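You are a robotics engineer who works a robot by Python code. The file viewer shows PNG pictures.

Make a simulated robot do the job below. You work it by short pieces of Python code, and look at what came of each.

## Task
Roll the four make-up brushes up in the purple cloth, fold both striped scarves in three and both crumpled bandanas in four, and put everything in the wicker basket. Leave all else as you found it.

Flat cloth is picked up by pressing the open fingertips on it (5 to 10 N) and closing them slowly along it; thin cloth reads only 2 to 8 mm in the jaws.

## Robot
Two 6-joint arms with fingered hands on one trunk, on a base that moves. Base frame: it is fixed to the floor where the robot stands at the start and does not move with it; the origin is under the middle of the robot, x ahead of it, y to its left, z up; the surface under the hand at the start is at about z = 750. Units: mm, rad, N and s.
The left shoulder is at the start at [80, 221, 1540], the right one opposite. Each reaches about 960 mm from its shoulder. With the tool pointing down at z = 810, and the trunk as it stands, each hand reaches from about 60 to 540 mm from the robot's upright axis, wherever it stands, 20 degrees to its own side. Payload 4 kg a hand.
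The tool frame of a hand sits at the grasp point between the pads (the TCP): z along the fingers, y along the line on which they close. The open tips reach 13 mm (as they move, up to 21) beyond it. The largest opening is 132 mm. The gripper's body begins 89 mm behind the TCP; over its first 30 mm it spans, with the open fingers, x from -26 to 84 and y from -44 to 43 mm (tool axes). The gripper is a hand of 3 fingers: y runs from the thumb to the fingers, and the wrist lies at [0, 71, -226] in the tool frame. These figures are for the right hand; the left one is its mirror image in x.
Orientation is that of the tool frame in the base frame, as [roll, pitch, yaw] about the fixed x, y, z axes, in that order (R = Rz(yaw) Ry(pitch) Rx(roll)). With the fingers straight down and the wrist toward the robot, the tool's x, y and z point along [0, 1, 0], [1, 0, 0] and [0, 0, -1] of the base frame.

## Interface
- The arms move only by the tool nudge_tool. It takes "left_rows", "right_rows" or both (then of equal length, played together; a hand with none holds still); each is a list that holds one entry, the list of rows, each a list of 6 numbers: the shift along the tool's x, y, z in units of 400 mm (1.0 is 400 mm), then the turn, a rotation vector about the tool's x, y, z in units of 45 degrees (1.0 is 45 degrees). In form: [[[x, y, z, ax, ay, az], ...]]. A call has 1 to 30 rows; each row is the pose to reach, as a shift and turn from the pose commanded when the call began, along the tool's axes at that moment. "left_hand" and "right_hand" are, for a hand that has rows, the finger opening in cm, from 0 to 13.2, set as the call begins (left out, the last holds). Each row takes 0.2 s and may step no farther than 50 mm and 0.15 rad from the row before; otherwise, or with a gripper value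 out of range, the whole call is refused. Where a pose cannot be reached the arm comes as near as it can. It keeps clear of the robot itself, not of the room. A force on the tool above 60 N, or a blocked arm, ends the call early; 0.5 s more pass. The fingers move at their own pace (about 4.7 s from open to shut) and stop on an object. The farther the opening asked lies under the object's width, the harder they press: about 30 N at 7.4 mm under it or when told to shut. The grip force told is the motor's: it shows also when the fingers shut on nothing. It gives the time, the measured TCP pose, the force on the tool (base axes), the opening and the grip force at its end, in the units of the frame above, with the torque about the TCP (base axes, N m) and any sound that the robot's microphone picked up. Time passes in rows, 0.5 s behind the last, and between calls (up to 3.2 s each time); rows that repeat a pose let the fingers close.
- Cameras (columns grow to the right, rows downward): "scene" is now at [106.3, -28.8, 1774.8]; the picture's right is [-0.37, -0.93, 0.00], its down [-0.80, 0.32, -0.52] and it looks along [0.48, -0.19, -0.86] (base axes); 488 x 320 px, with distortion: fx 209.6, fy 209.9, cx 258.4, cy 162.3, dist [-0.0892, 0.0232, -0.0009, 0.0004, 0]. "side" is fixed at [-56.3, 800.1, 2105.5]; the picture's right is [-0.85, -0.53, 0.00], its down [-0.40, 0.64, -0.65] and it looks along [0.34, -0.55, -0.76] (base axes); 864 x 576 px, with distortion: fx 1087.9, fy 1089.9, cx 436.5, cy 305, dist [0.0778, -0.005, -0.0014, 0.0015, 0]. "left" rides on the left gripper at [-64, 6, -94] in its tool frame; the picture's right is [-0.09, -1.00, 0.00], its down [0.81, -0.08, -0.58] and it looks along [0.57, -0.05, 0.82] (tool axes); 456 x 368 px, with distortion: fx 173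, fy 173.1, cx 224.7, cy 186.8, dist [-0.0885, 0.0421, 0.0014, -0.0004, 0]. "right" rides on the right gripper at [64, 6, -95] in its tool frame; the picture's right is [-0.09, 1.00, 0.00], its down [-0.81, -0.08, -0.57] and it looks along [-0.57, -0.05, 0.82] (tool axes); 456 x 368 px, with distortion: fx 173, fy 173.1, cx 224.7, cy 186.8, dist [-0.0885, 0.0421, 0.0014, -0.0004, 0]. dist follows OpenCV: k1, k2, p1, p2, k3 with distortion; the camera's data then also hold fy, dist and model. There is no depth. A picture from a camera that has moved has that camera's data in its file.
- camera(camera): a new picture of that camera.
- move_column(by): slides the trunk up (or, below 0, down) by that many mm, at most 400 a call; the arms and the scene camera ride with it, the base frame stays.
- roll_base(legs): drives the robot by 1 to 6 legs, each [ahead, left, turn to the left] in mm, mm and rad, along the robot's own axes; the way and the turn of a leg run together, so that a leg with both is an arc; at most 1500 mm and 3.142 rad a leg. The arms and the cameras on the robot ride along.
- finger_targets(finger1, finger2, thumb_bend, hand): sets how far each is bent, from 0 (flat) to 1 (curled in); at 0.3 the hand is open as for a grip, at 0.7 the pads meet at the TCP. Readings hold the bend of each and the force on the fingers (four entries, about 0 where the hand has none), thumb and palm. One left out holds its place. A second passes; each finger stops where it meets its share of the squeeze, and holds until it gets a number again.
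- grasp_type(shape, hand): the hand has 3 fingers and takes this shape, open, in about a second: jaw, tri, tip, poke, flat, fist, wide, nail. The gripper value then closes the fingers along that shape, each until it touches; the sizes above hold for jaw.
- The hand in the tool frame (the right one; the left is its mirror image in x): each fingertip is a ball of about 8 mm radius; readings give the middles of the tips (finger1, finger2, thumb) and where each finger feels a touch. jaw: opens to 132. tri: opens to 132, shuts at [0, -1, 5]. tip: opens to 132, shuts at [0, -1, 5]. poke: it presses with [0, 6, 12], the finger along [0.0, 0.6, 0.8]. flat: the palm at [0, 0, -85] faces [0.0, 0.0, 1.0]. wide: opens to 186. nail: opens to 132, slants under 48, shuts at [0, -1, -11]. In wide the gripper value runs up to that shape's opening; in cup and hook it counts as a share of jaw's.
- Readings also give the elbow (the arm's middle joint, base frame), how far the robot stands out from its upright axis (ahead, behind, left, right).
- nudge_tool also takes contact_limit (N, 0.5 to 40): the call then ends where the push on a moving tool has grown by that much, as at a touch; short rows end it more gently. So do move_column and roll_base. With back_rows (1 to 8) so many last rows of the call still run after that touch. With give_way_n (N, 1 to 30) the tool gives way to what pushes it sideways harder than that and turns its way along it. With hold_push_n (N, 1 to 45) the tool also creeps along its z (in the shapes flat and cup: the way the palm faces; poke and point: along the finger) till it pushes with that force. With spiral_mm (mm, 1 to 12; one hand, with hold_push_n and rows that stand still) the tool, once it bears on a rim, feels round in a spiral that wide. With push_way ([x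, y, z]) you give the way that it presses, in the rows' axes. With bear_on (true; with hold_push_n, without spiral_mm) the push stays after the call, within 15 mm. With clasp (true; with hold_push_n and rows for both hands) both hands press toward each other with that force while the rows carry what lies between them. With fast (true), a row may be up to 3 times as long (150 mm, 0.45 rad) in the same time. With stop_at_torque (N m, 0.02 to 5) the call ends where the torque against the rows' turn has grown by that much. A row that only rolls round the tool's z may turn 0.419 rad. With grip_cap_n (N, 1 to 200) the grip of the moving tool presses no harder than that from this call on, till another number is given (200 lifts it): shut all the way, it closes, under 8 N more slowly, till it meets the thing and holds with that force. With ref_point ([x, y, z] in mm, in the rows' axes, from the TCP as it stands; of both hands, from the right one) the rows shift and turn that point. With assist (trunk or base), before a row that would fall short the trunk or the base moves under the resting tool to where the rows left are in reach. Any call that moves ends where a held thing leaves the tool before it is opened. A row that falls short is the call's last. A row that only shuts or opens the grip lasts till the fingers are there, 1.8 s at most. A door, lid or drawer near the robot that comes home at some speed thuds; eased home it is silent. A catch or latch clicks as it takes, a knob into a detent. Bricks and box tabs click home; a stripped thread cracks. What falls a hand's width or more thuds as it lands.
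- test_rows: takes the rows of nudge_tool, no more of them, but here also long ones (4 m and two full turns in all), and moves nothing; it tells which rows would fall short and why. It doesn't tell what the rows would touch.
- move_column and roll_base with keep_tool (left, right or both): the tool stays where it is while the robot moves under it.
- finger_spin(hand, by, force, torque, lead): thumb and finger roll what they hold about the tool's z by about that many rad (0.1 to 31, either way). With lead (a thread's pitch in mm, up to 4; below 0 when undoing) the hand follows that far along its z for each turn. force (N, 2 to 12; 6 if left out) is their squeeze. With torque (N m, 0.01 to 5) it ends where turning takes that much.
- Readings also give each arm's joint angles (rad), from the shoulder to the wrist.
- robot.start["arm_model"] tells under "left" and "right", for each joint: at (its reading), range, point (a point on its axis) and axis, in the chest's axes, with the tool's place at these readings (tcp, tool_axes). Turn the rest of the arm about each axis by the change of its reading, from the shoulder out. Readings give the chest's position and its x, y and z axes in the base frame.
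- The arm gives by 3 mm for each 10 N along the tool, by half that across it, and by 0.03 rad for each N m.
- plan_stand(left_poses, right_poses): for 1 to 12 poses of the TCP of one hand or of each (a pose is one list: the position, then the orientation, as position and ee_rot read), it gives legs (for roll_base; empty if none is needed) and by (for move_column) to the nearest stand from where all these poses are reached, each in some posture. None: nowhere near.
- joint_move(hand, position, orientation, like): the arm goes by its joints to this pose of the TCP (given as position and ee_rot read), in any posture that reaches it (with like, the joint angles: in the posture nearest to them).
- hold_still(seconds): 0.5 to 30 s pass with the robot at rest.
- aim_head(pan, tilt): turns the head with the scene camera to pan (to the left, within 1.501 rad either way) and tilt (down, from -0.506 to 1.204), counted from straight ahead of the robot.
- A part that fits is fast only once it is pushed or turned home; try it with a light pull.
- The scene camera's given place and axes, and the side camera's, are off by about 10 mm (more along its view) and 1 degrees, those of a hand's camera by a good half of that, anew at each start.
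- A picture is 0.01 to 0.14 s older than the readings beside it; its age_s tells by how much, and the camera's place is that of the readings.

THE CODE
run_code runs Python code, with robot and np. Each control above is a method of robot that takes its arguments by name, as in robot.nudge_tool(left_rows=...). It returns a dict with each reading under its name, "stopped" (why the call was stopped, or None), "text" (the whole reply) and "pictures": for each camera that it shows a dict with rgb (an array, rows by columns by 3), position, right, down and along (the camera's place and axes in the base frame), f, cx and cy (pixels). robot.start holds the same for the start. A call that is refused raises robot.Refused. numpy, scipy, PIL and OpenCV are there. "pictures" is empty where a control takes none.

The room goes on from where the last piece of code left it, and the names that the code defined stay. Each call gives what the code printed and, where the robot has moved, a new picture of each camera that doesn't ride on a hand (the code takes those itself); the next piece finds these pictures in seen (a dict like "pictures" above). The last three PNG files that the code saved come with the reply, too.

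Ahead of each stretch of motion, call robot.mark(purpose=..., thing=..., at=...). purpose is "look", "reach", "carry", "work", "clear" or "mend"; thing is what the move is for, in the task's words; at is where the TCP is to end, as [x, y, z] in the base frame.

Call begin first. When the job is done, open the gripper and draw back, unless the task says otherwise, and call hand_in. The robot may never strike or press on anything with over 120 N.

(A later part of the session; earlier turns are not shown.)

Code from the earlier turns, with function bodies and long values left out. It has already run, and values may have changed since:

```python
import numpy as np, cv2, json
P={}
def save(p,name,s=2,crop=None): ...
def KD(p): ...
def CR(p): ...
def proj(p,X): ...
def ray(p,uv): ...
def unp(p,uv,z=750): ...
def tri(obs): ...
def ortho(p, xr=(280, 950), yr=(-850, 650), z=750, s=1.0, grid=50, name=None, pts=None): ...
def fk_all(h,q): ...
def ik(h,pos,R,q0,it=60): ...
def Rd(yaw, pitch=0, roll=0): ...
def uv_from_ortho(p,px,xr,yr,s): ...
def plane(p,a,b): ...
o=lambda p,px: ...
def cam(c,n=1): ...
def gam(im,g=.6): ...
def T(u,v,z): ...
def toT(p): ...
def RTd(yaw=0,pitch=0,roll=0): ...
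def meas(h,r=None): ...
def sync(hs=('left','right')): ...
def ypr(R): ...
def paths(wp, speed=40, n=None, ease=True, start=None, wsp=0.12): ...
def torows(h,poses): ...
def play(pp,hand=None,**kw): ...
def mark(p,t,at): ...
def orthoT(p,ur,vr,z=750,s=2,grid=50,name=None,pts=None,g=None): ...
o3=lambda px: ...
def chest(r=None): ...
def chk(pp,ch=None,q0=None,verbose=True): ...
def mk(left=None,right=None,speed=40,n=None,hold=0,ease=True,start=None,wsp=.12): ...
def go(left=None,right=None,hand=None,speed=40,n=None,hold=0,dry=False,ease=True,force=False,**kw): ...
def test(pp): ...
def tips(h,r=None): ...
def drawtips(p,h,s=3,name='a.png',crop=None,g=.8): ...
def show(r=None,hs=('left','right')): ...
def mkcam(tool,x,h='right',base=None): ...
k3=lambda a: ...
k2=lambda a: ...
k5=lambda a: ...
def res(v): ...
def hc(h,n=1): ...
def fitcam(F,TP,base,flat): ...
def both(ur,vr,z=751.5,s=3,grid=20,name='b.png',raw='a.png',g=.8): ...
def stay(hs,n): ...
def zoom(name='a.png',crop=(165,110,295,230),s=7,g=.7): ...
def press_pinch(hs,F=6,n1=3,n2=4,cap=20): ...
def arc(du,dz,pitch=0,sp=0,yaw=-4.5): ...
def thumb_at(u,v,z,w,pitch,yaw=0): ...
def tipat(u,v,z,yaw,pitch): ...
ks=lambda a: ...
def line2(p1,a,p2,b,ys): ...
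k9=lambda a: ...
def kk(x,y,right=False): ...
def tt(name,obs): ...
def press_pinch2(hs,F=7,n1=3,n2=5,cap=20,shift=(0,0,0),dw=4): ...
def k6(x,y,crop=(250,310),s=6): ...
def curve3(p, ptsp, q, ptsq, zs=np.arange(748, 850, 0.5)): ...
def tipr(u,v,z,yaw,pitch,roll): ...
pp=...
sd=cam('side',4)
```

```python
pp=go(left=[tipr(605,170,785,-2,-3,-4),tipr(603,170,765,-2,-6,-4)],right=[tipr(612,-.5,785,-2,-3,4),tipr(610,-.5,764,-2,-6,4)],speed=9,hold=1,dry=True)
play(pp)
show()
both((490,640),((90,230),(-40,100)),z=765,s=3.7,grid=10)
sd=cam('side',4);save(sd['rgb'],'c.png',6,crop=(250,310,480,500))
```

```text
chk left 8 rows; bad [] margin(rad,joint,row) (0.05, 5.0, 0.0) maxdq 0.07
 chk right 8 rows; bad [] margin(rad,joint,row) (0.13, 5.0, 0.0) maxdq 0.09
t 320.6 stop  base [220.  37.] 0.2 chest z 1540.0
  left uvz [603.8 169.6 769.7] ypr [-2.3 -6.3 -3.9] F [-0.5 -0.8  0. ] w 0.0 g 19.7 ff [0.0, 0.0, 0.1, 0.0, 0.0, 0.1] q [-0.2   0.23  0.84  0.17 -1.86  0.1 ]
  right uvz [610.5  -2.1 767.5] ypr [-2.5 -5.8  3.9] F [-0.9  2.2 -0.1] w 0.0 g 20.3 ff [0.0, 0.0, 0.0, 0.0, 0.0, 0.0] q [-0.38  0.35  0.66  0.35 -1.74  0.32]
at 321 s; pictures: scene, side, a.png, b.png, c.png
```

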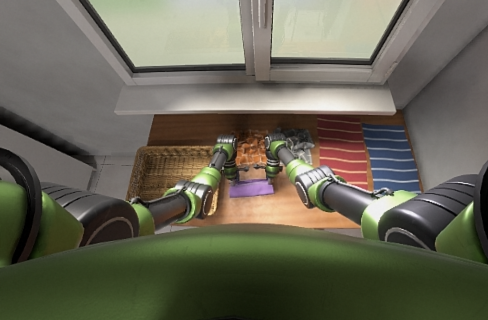

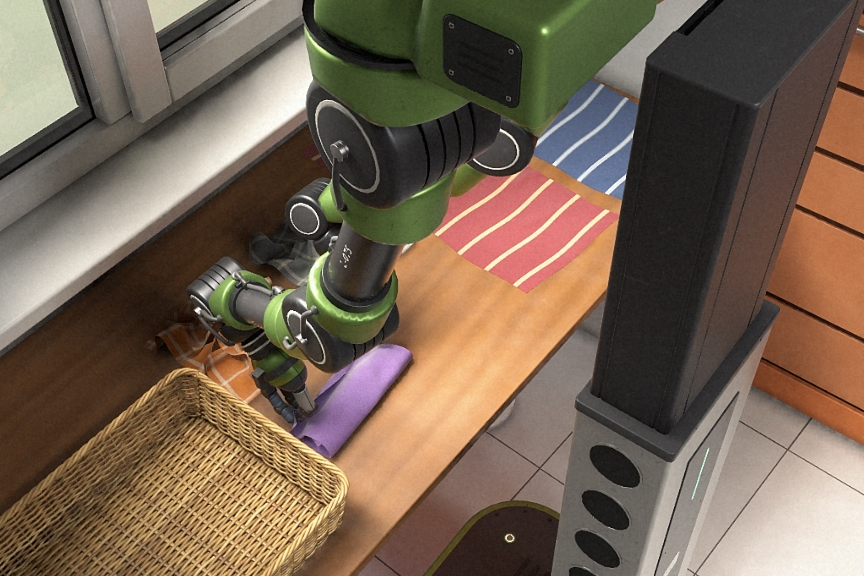

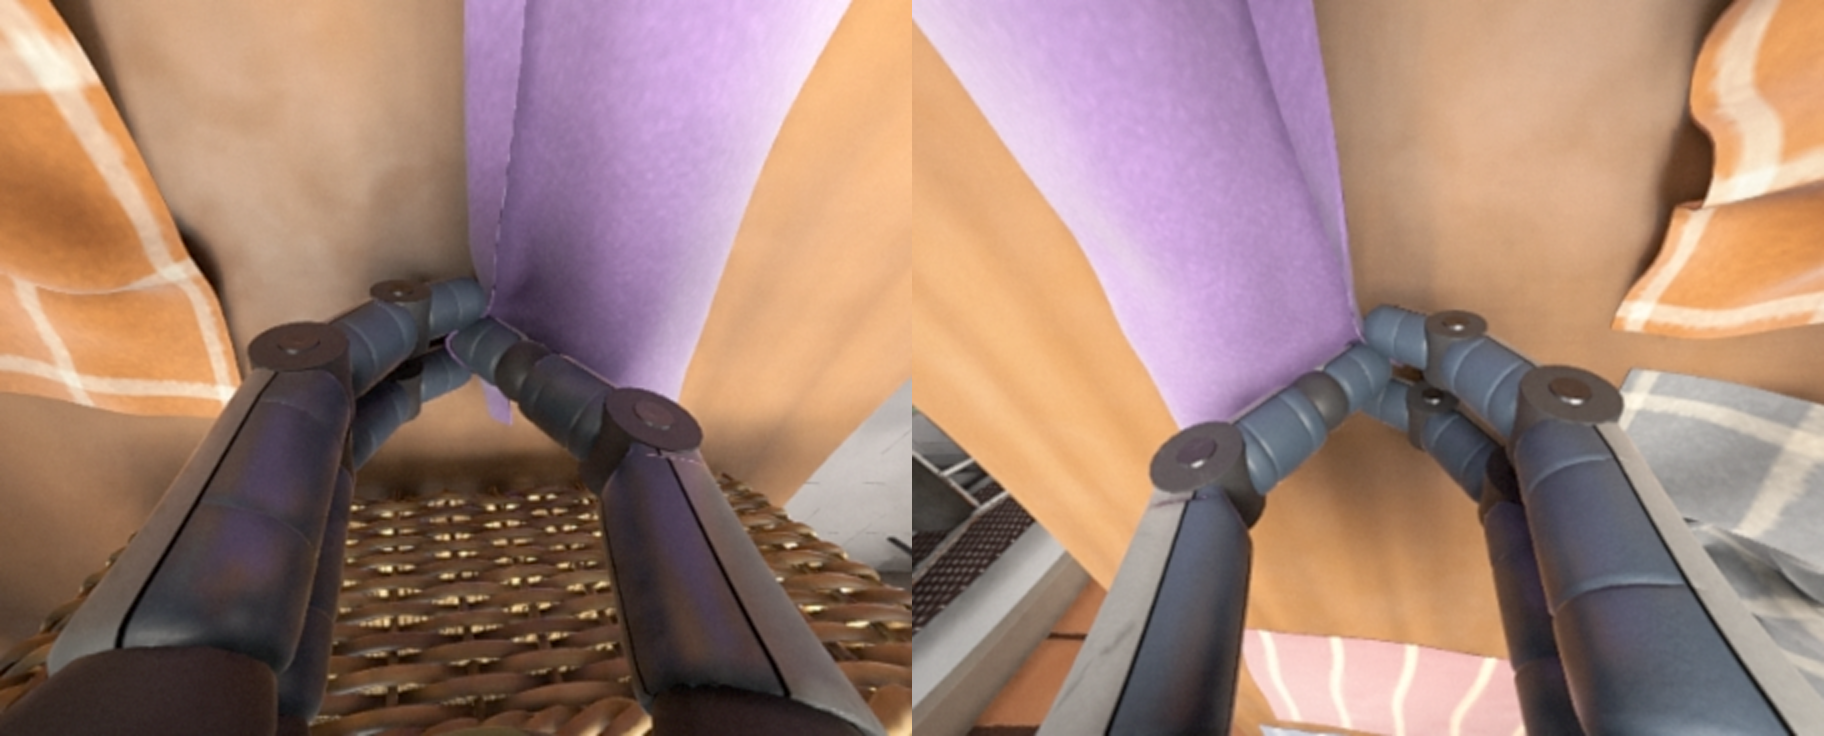

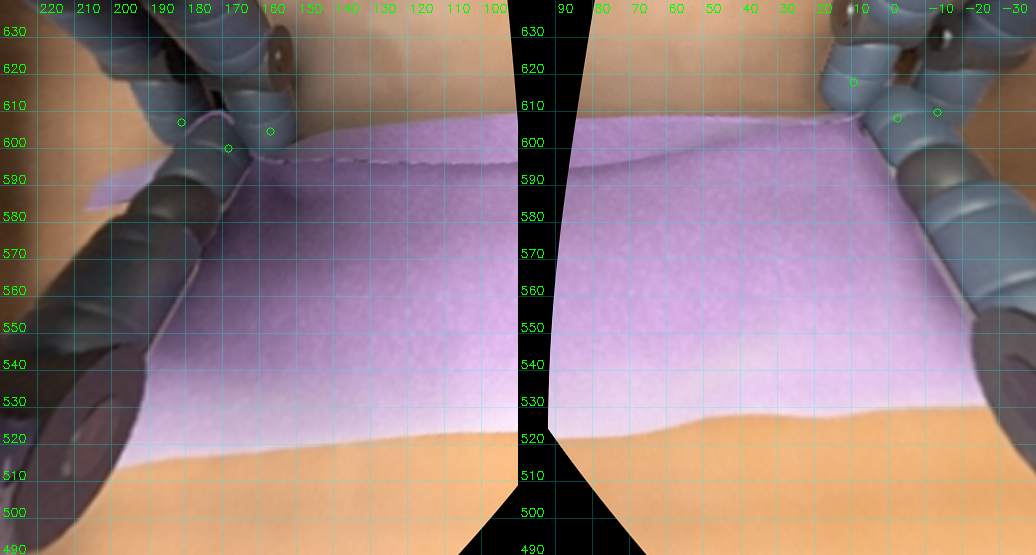

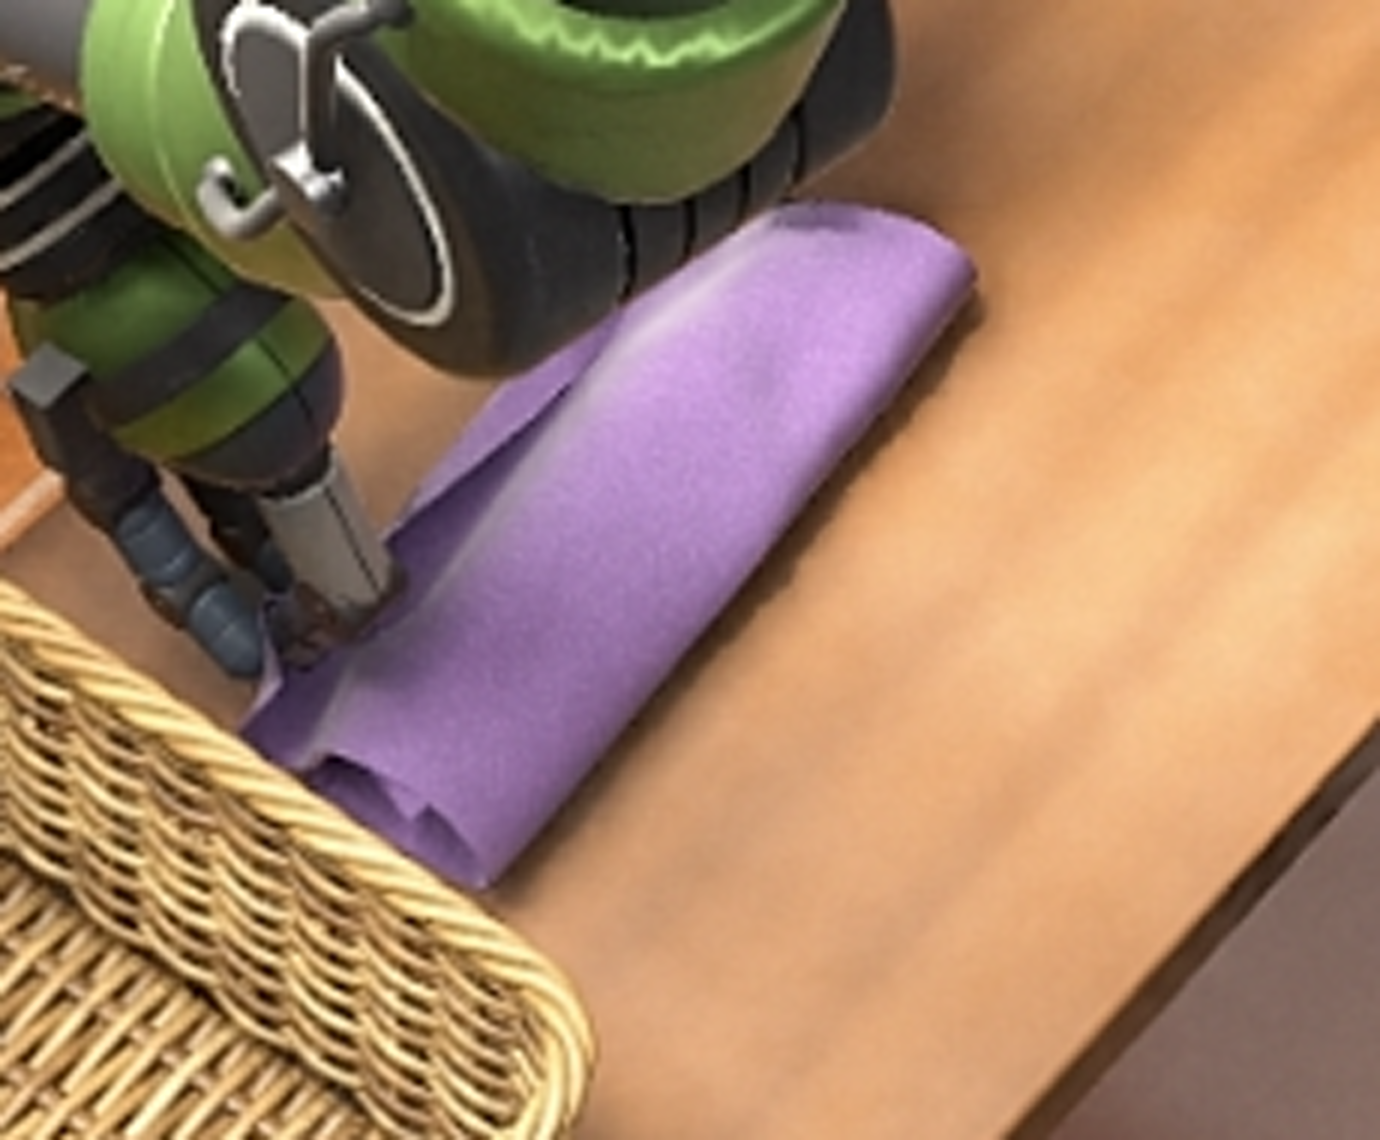

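```python
mark('clear','purple cloth',(600,185,850))
go(left=[(609,170,771,-2,-5,-4),(620,170,772,-2,-4,-4),(630,170,774,-2,-3,-4)],right=[(616,-1,770,-2,-5,4),(627,-1,771,-2,-4,4),(637,-1,773,-2,-3,4)],n=6,ease=False,hand={'left':24,'right':24})
go(left=[(634,172,790,-2,-1,-3),(620,185,825,-2,5,0),(590,200,845,-2,12,0)],right=[(640,-3,790,-2,-1,3),(625,-15,825,-2,5,0),(590,-25,845,-2,12,0)],speed=22,hold=1)
show()
both((490,660),((90,230),(-40,100)),z=765,s=3.7,grid=10)
sd=cam('side',4);save(sd['rgb'],'c.png',6,crop=(250,310,480,500))
```

```text
t 324.3 stop  base [220.  37.] 0.2 chest z 1540.0
  left uvz [590.9 199.9 845.2] ypr [-2.2 11.8  0.1] F [-0.3  0.1  0.2] w 25.0 g 0.1 ff [0.0, 0.0, 0.0, 0.0, 0.0, 0.0] q [-0.2  -0.14  1.58  0.07 -1.92  0.17]
  right uvz [590.5 -26.2 844.1] ypr [-2.2 11.6 -0.3] F [-0.1 -0.2  0.1] w 23.3 g 0.0 ff [0.0, 0.0, 0.0, 0.1, 0.0, 0.0] q [-0.45 -0.06  1.5   0.24 -1.87  0.52]
at 324 s; pictures: scene, side, a.png, b.png, c.png
```

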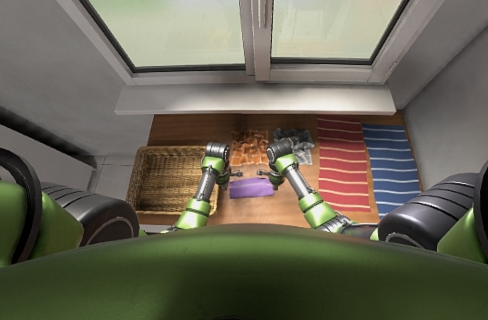

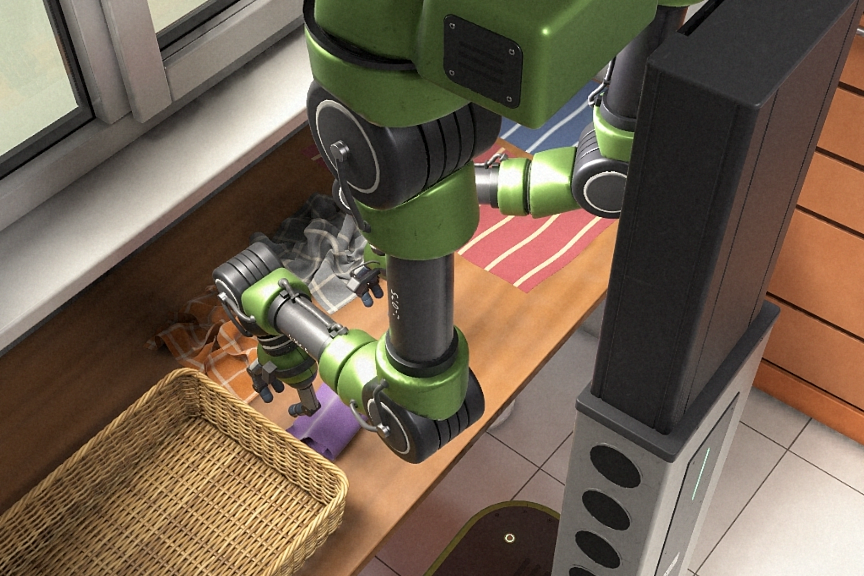

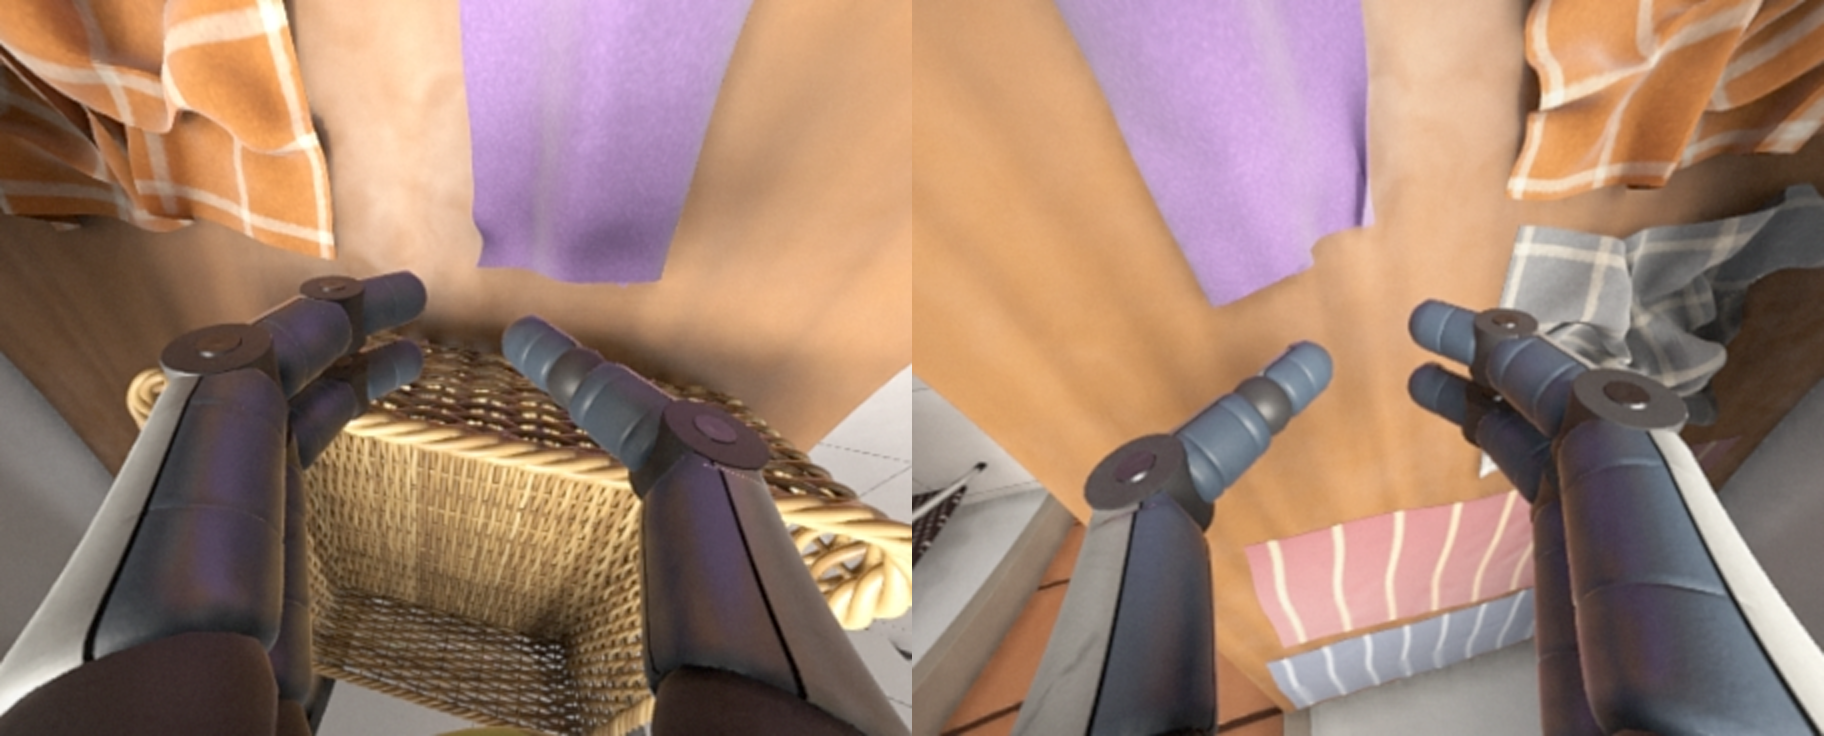

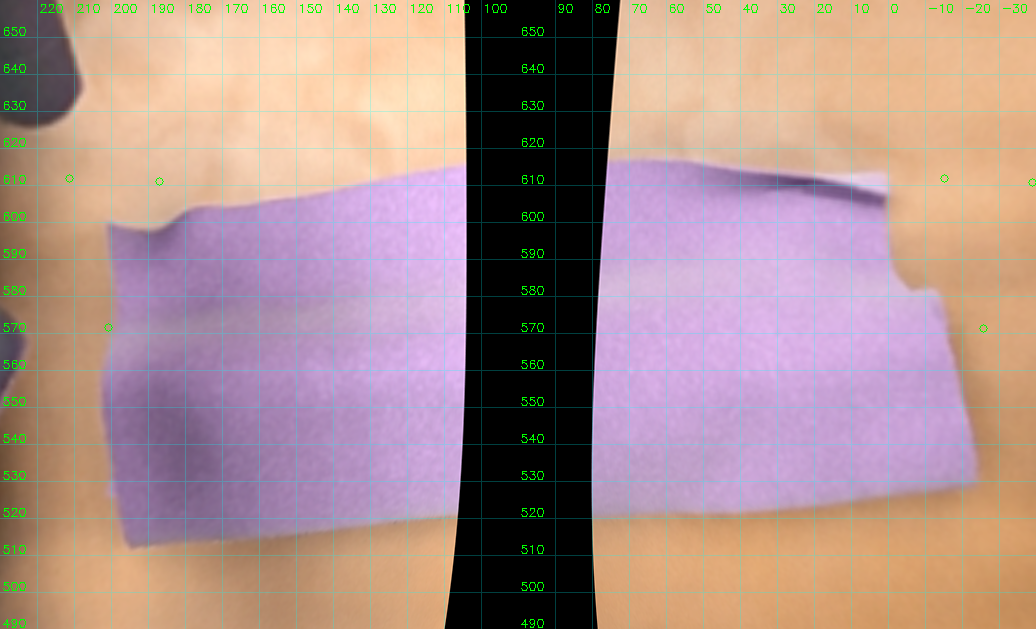

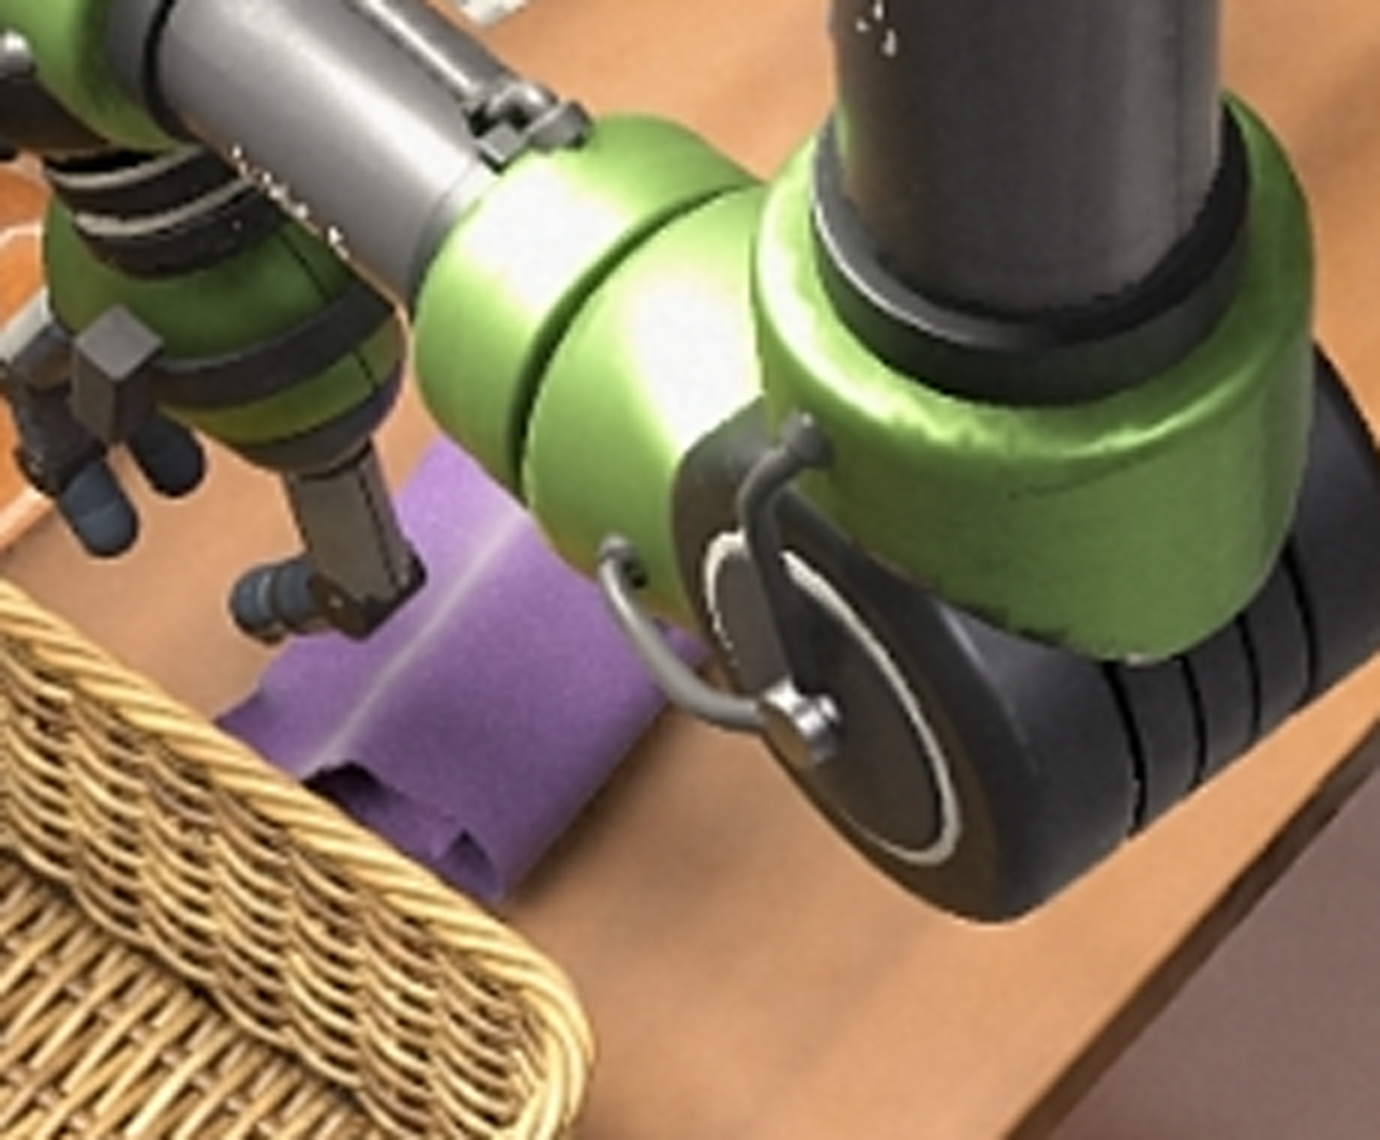

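```python
L=P['left']
prof=[(217,720),(260,750),(300,775),(320,768),(345,762),(362,768),(375,790),(410,810),(445,830),(465,830),(490,860),(500,885),(500,903)]
# the left end lies in the plane v = const
for v0 in (197,):
    for a in prof:
        d=toT(ray(sd,np.array([k6(*a)]))[0]);o=toT(sd['position']);t=(v0-o[1])/d[1];print(a,np.round(o+t*d,1))
save(gam(sd['rgb'],.7),'c.png',16,crop=(280,420,345,470))
```

```text
(217, 720) [604.1 197.  754.5]
(260, 750) [589.7 197.  754.2]
(300, 775) [576.3 197.  755.3]
(320, 768) [568.4 197.  765.5]
(345, 762) [558.9 197.  776.7]
(362, 768) [553.  197.  779.4]
(375, 790) [549.6 197.  773.1]
(410, 810) [538.  197.  774.9]
(445, 830) [526.6 197.  776.8]
(465, 830) [519.6 197.  783.3]
(490, 860) [512.2 197.  777.1]
(500, 885) [509.9 197.  768.4]
(500, 903) [510.7 197.  759.7]
at 324 s; pictures: c.png
```

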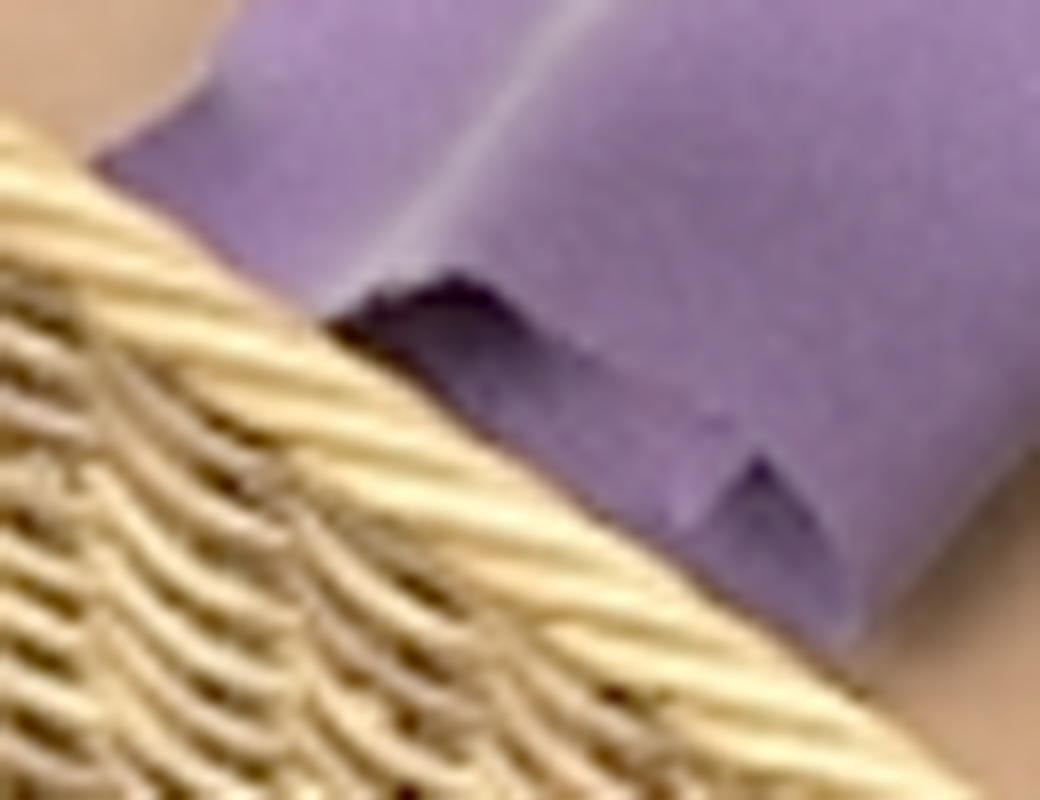

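```python
mark('reach','purple cloth',(550,106,768))
go(left=[(570,160,840,0,8,0),(552,112,818,3,1,0),(550,106,795,3,0,0)],right=[(570,-70,855,-2,14,0),(540,-130,865,-2,16,0),(520,-170,870,0,18,0)],speed=22,hand={'left':80},hold=2)
show(hs=['left'])
l=hc('left');save(gam(l['rgb'],.8),'a.png',2)
orthoT(l,(480,640),(20,220),765,5,10,name='b.png',pts=toT(tips('left')),g=.9);
```

```text
t 326.8 stop  base [220.  37.] 0.2 chest z 1540.0
  left uvz [549.9 105.5 794.4] ypr [ 2.7 -0.   0.4] F [-0.5 -0.   0.1] w 80.6 g 0.1 ff [0.0, 0.0, 0.1, 0.1, 0.0, 0.0] q [-0.45  0.01  1.23  0.32 -1.87  0.49]
  extra {'left_mean force': [-0.28, 0.01, -0.19], 'right_mean force': [-0.08, 0.29, 0.42]}
at 327 s; pictures: scene, side, a.png, b.png
```

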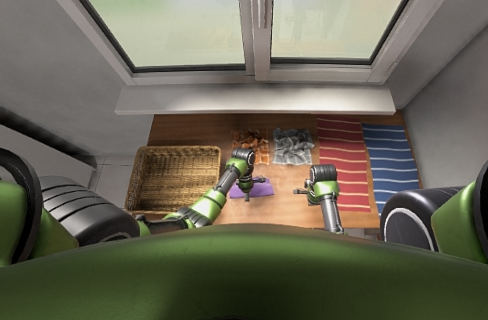

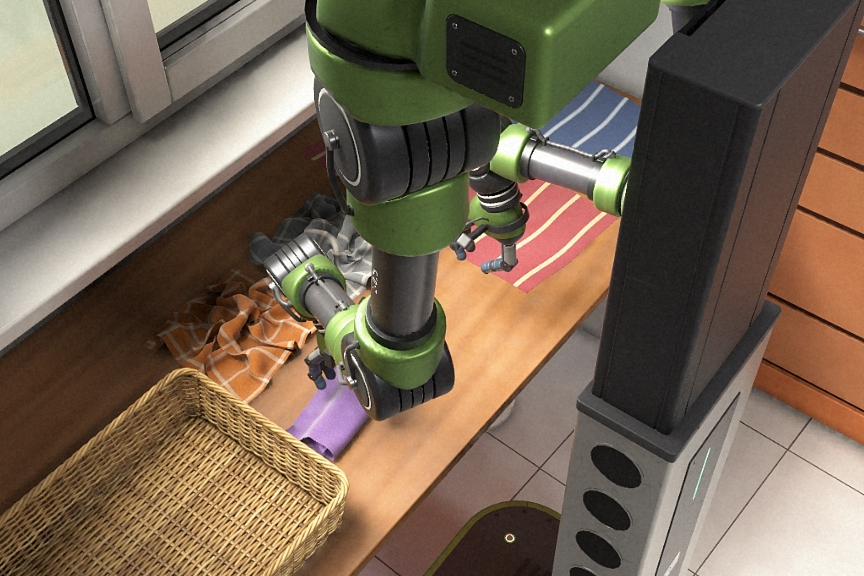

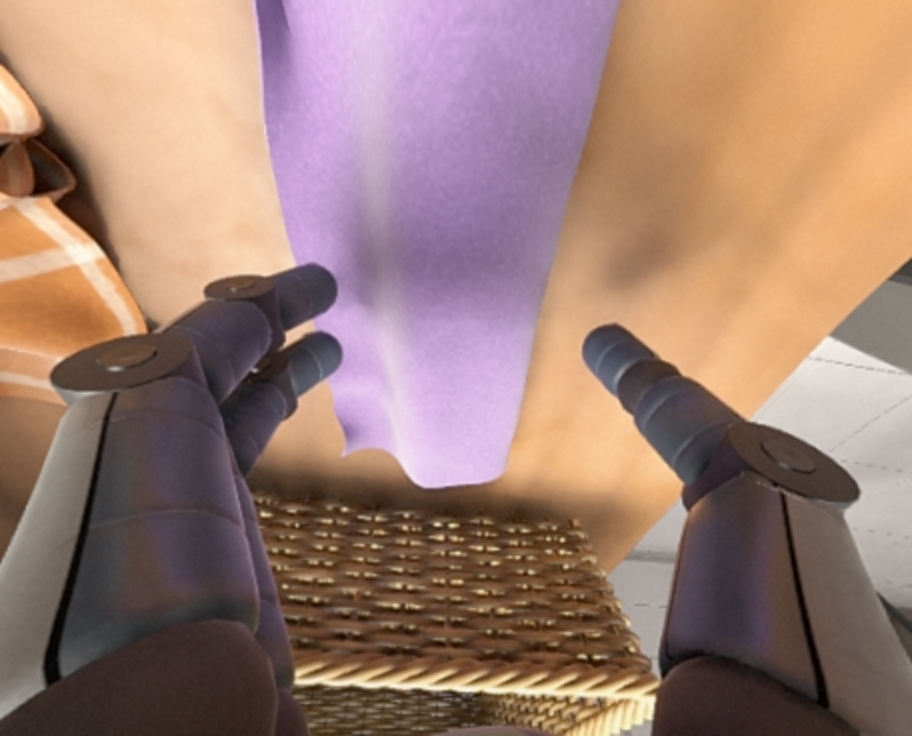

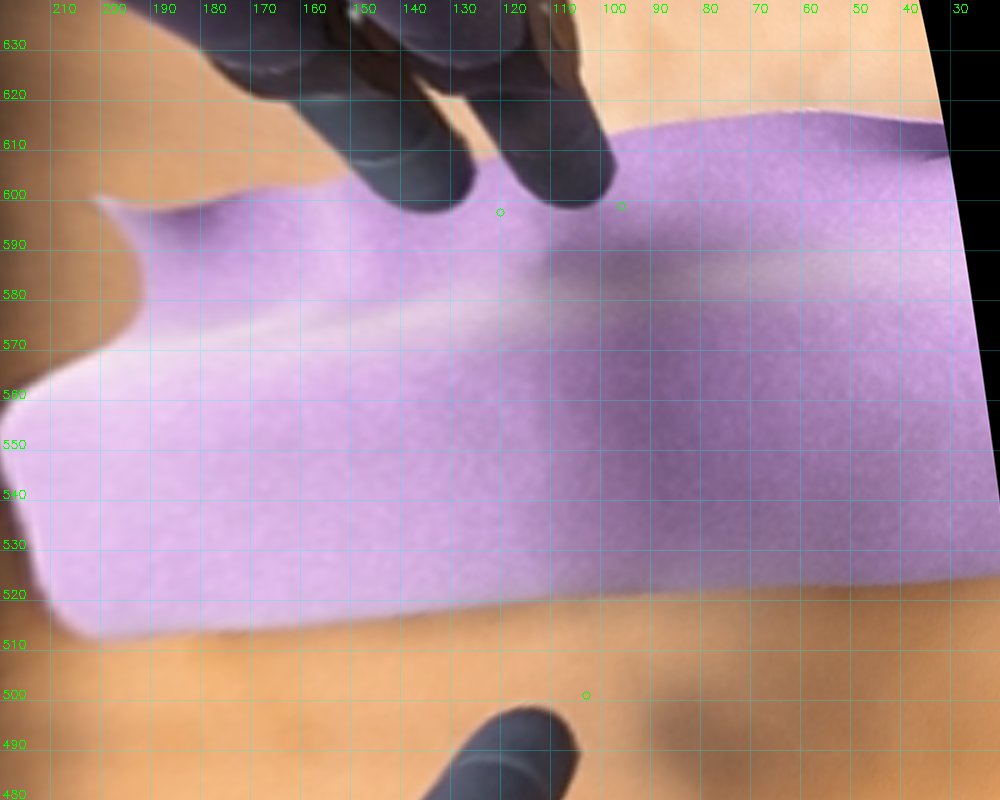

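```python
go(left=[(553,106,767.5,4.5,0,0)],speed=12)
play(stay(['left'],9),hand={'left':38},grip_cap_n=9)
show(hs=['left'])
l=hc('left');save(gam(l['rgb'],.8),'a.png',2)
sd=cam('side',4);save(sd['rgb'],'c.png',6,crop=(250,310,480,500))
```

```text
t 330.7 stop  base [220.  37.] 0.2 chest z 1540.0
  left uvz [553.  105.6 767.5] ypr [ 4.3 -0.1  0.5] F [-0.3 -0.4  0.8] w 42.2 g 8.8 ff [3.8, 2.6, 0.0, 0.0, 3.2, 0.1] q [-0.44  0.06  1.09  0.32 -1.78  0.48]
  extra {'left_mean force': [-0.46, -0.13, 0.9], 'left_touch': [[-12.0, 23.4, 6.1], [11.2, 22.9, 5.6], [0.3, -20.8, 5.7]], 'right_mean force': [-0.32, 0.42, 0.54]}
at 332 s; pictures: scene, side, a.png, c.png
```

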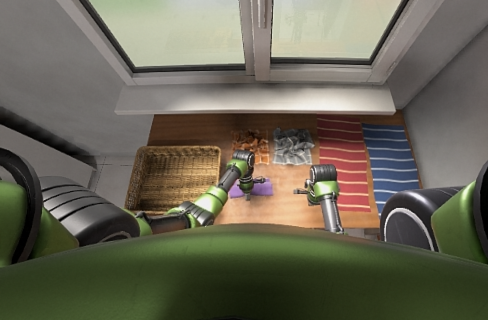

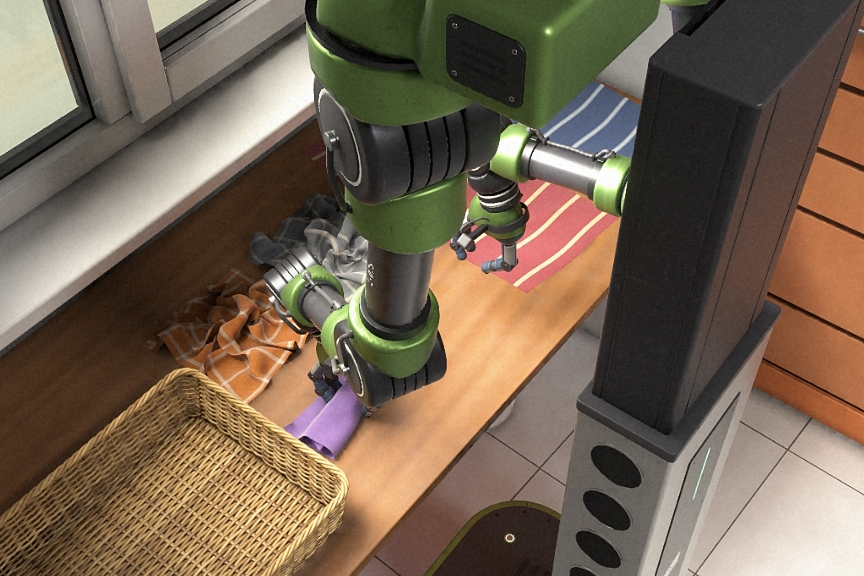

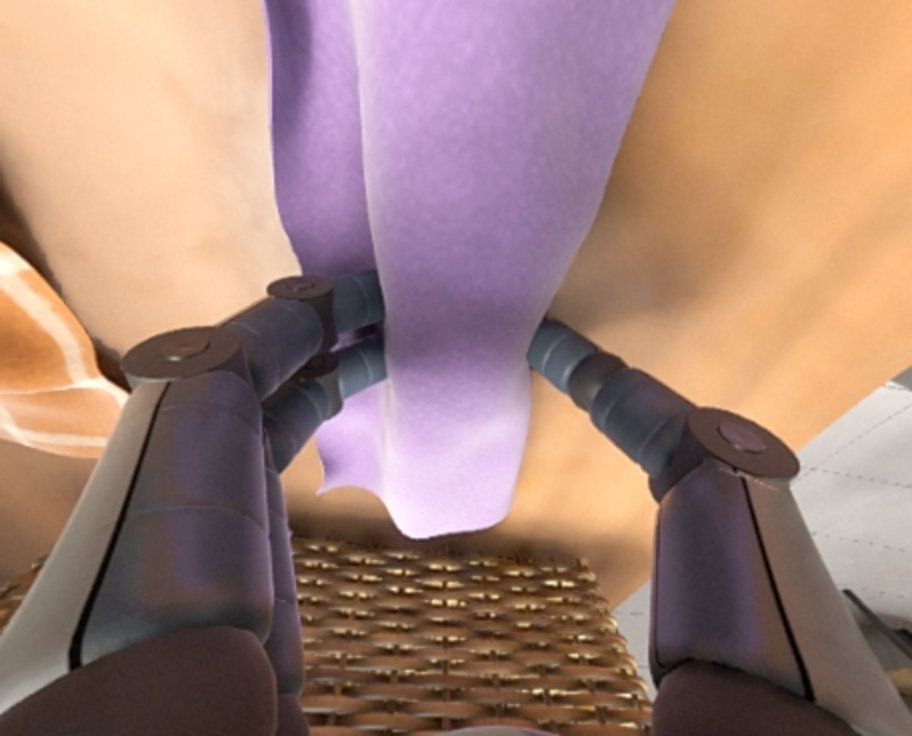

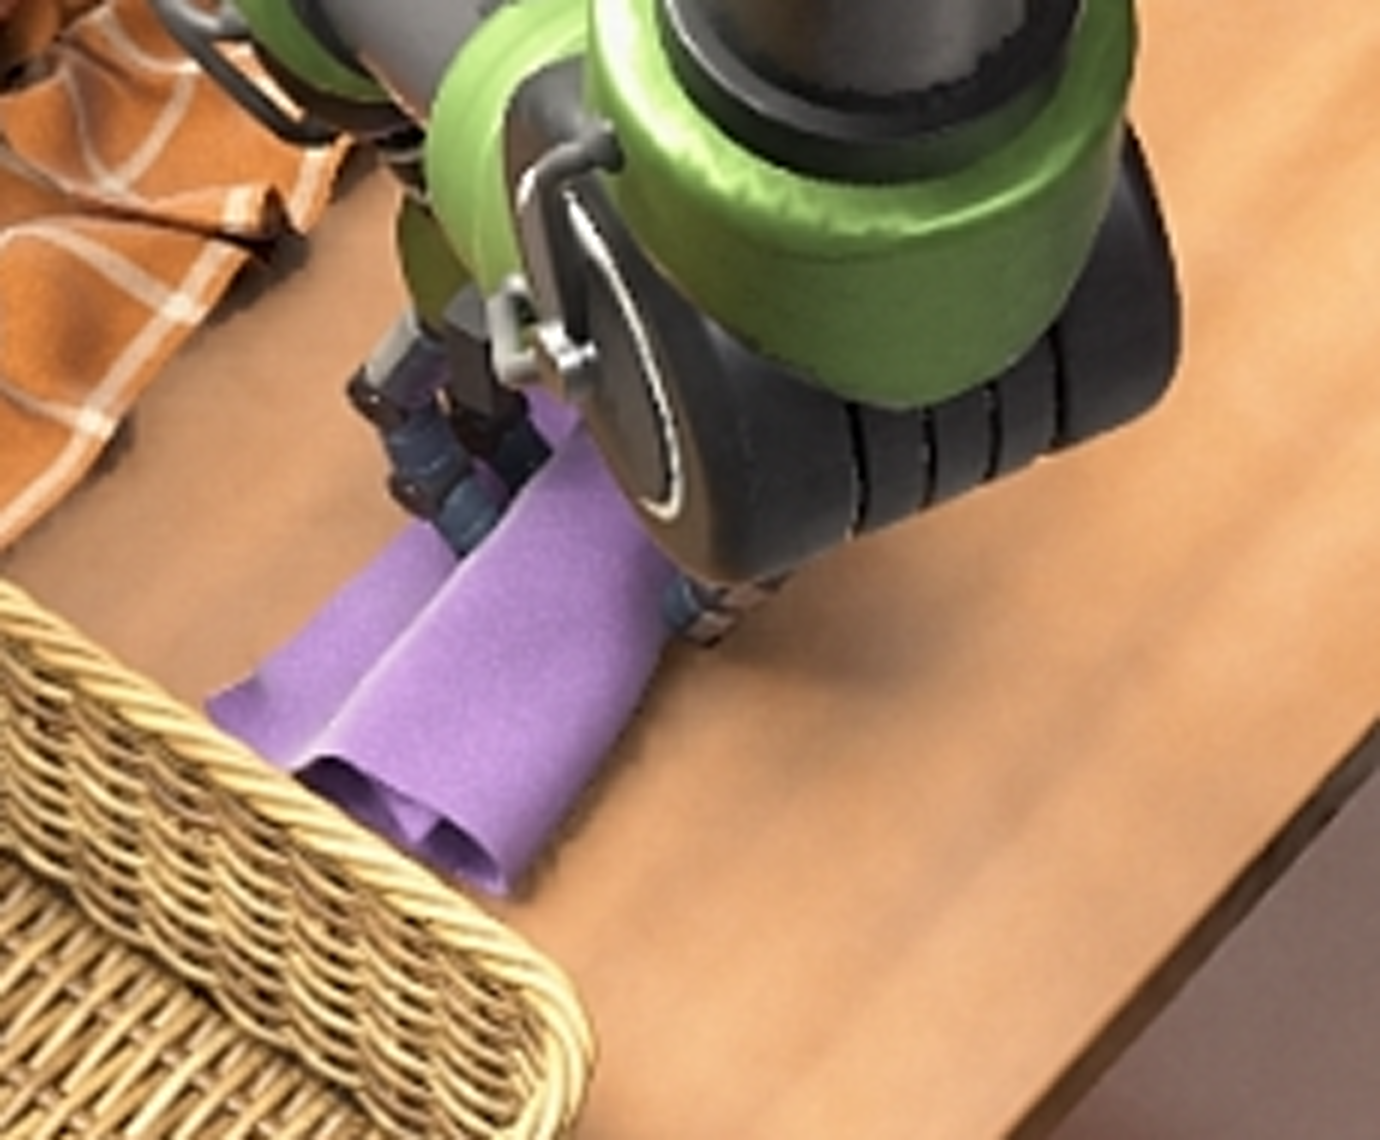

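```python
mark('work','purple cloth',(420,106,770))
pp=go(left=[(551,106,785,4.5,0,0),(535,106,812,4,2,0),(480,106,822,2,3,0),(420,106,820,0,3,0)],speed=20,hold=2,dry=True)
play(pp)
show(hs=['left'])
both(None,None)
sd=cam('side',4);save(sd['rgb'],'c.png',6,crop=(300,330,530,520))
```

```text
chk left 12 rows; bad [] margin(rad,joint,row) (0.11, 5.0, 3.0) maxdq 0.13
STOPPED stopped in row 5 (left hand): the held thing left the tool; the commanded pose is now the measured one
t 333.0 stop stopped in row 5 (left hand): the held thing left the tool; the commanded pose is now the measured one base [220.  37.] 0.2 chest z 1540.0
  left uvz [513.2 105.3 818.4] ypr [3.1 2.2 0.5] F [ 0.5  0.1 -0.7] w 37.8 g 0.1 ff [0.0, 0.0, 0.1, 0.0, 0.1, 0.0] q [-0.51 -0.12  1.46  0.35 -1.9   0.58]
at 333 s; pictures: scene, side, a.png, c.png
```

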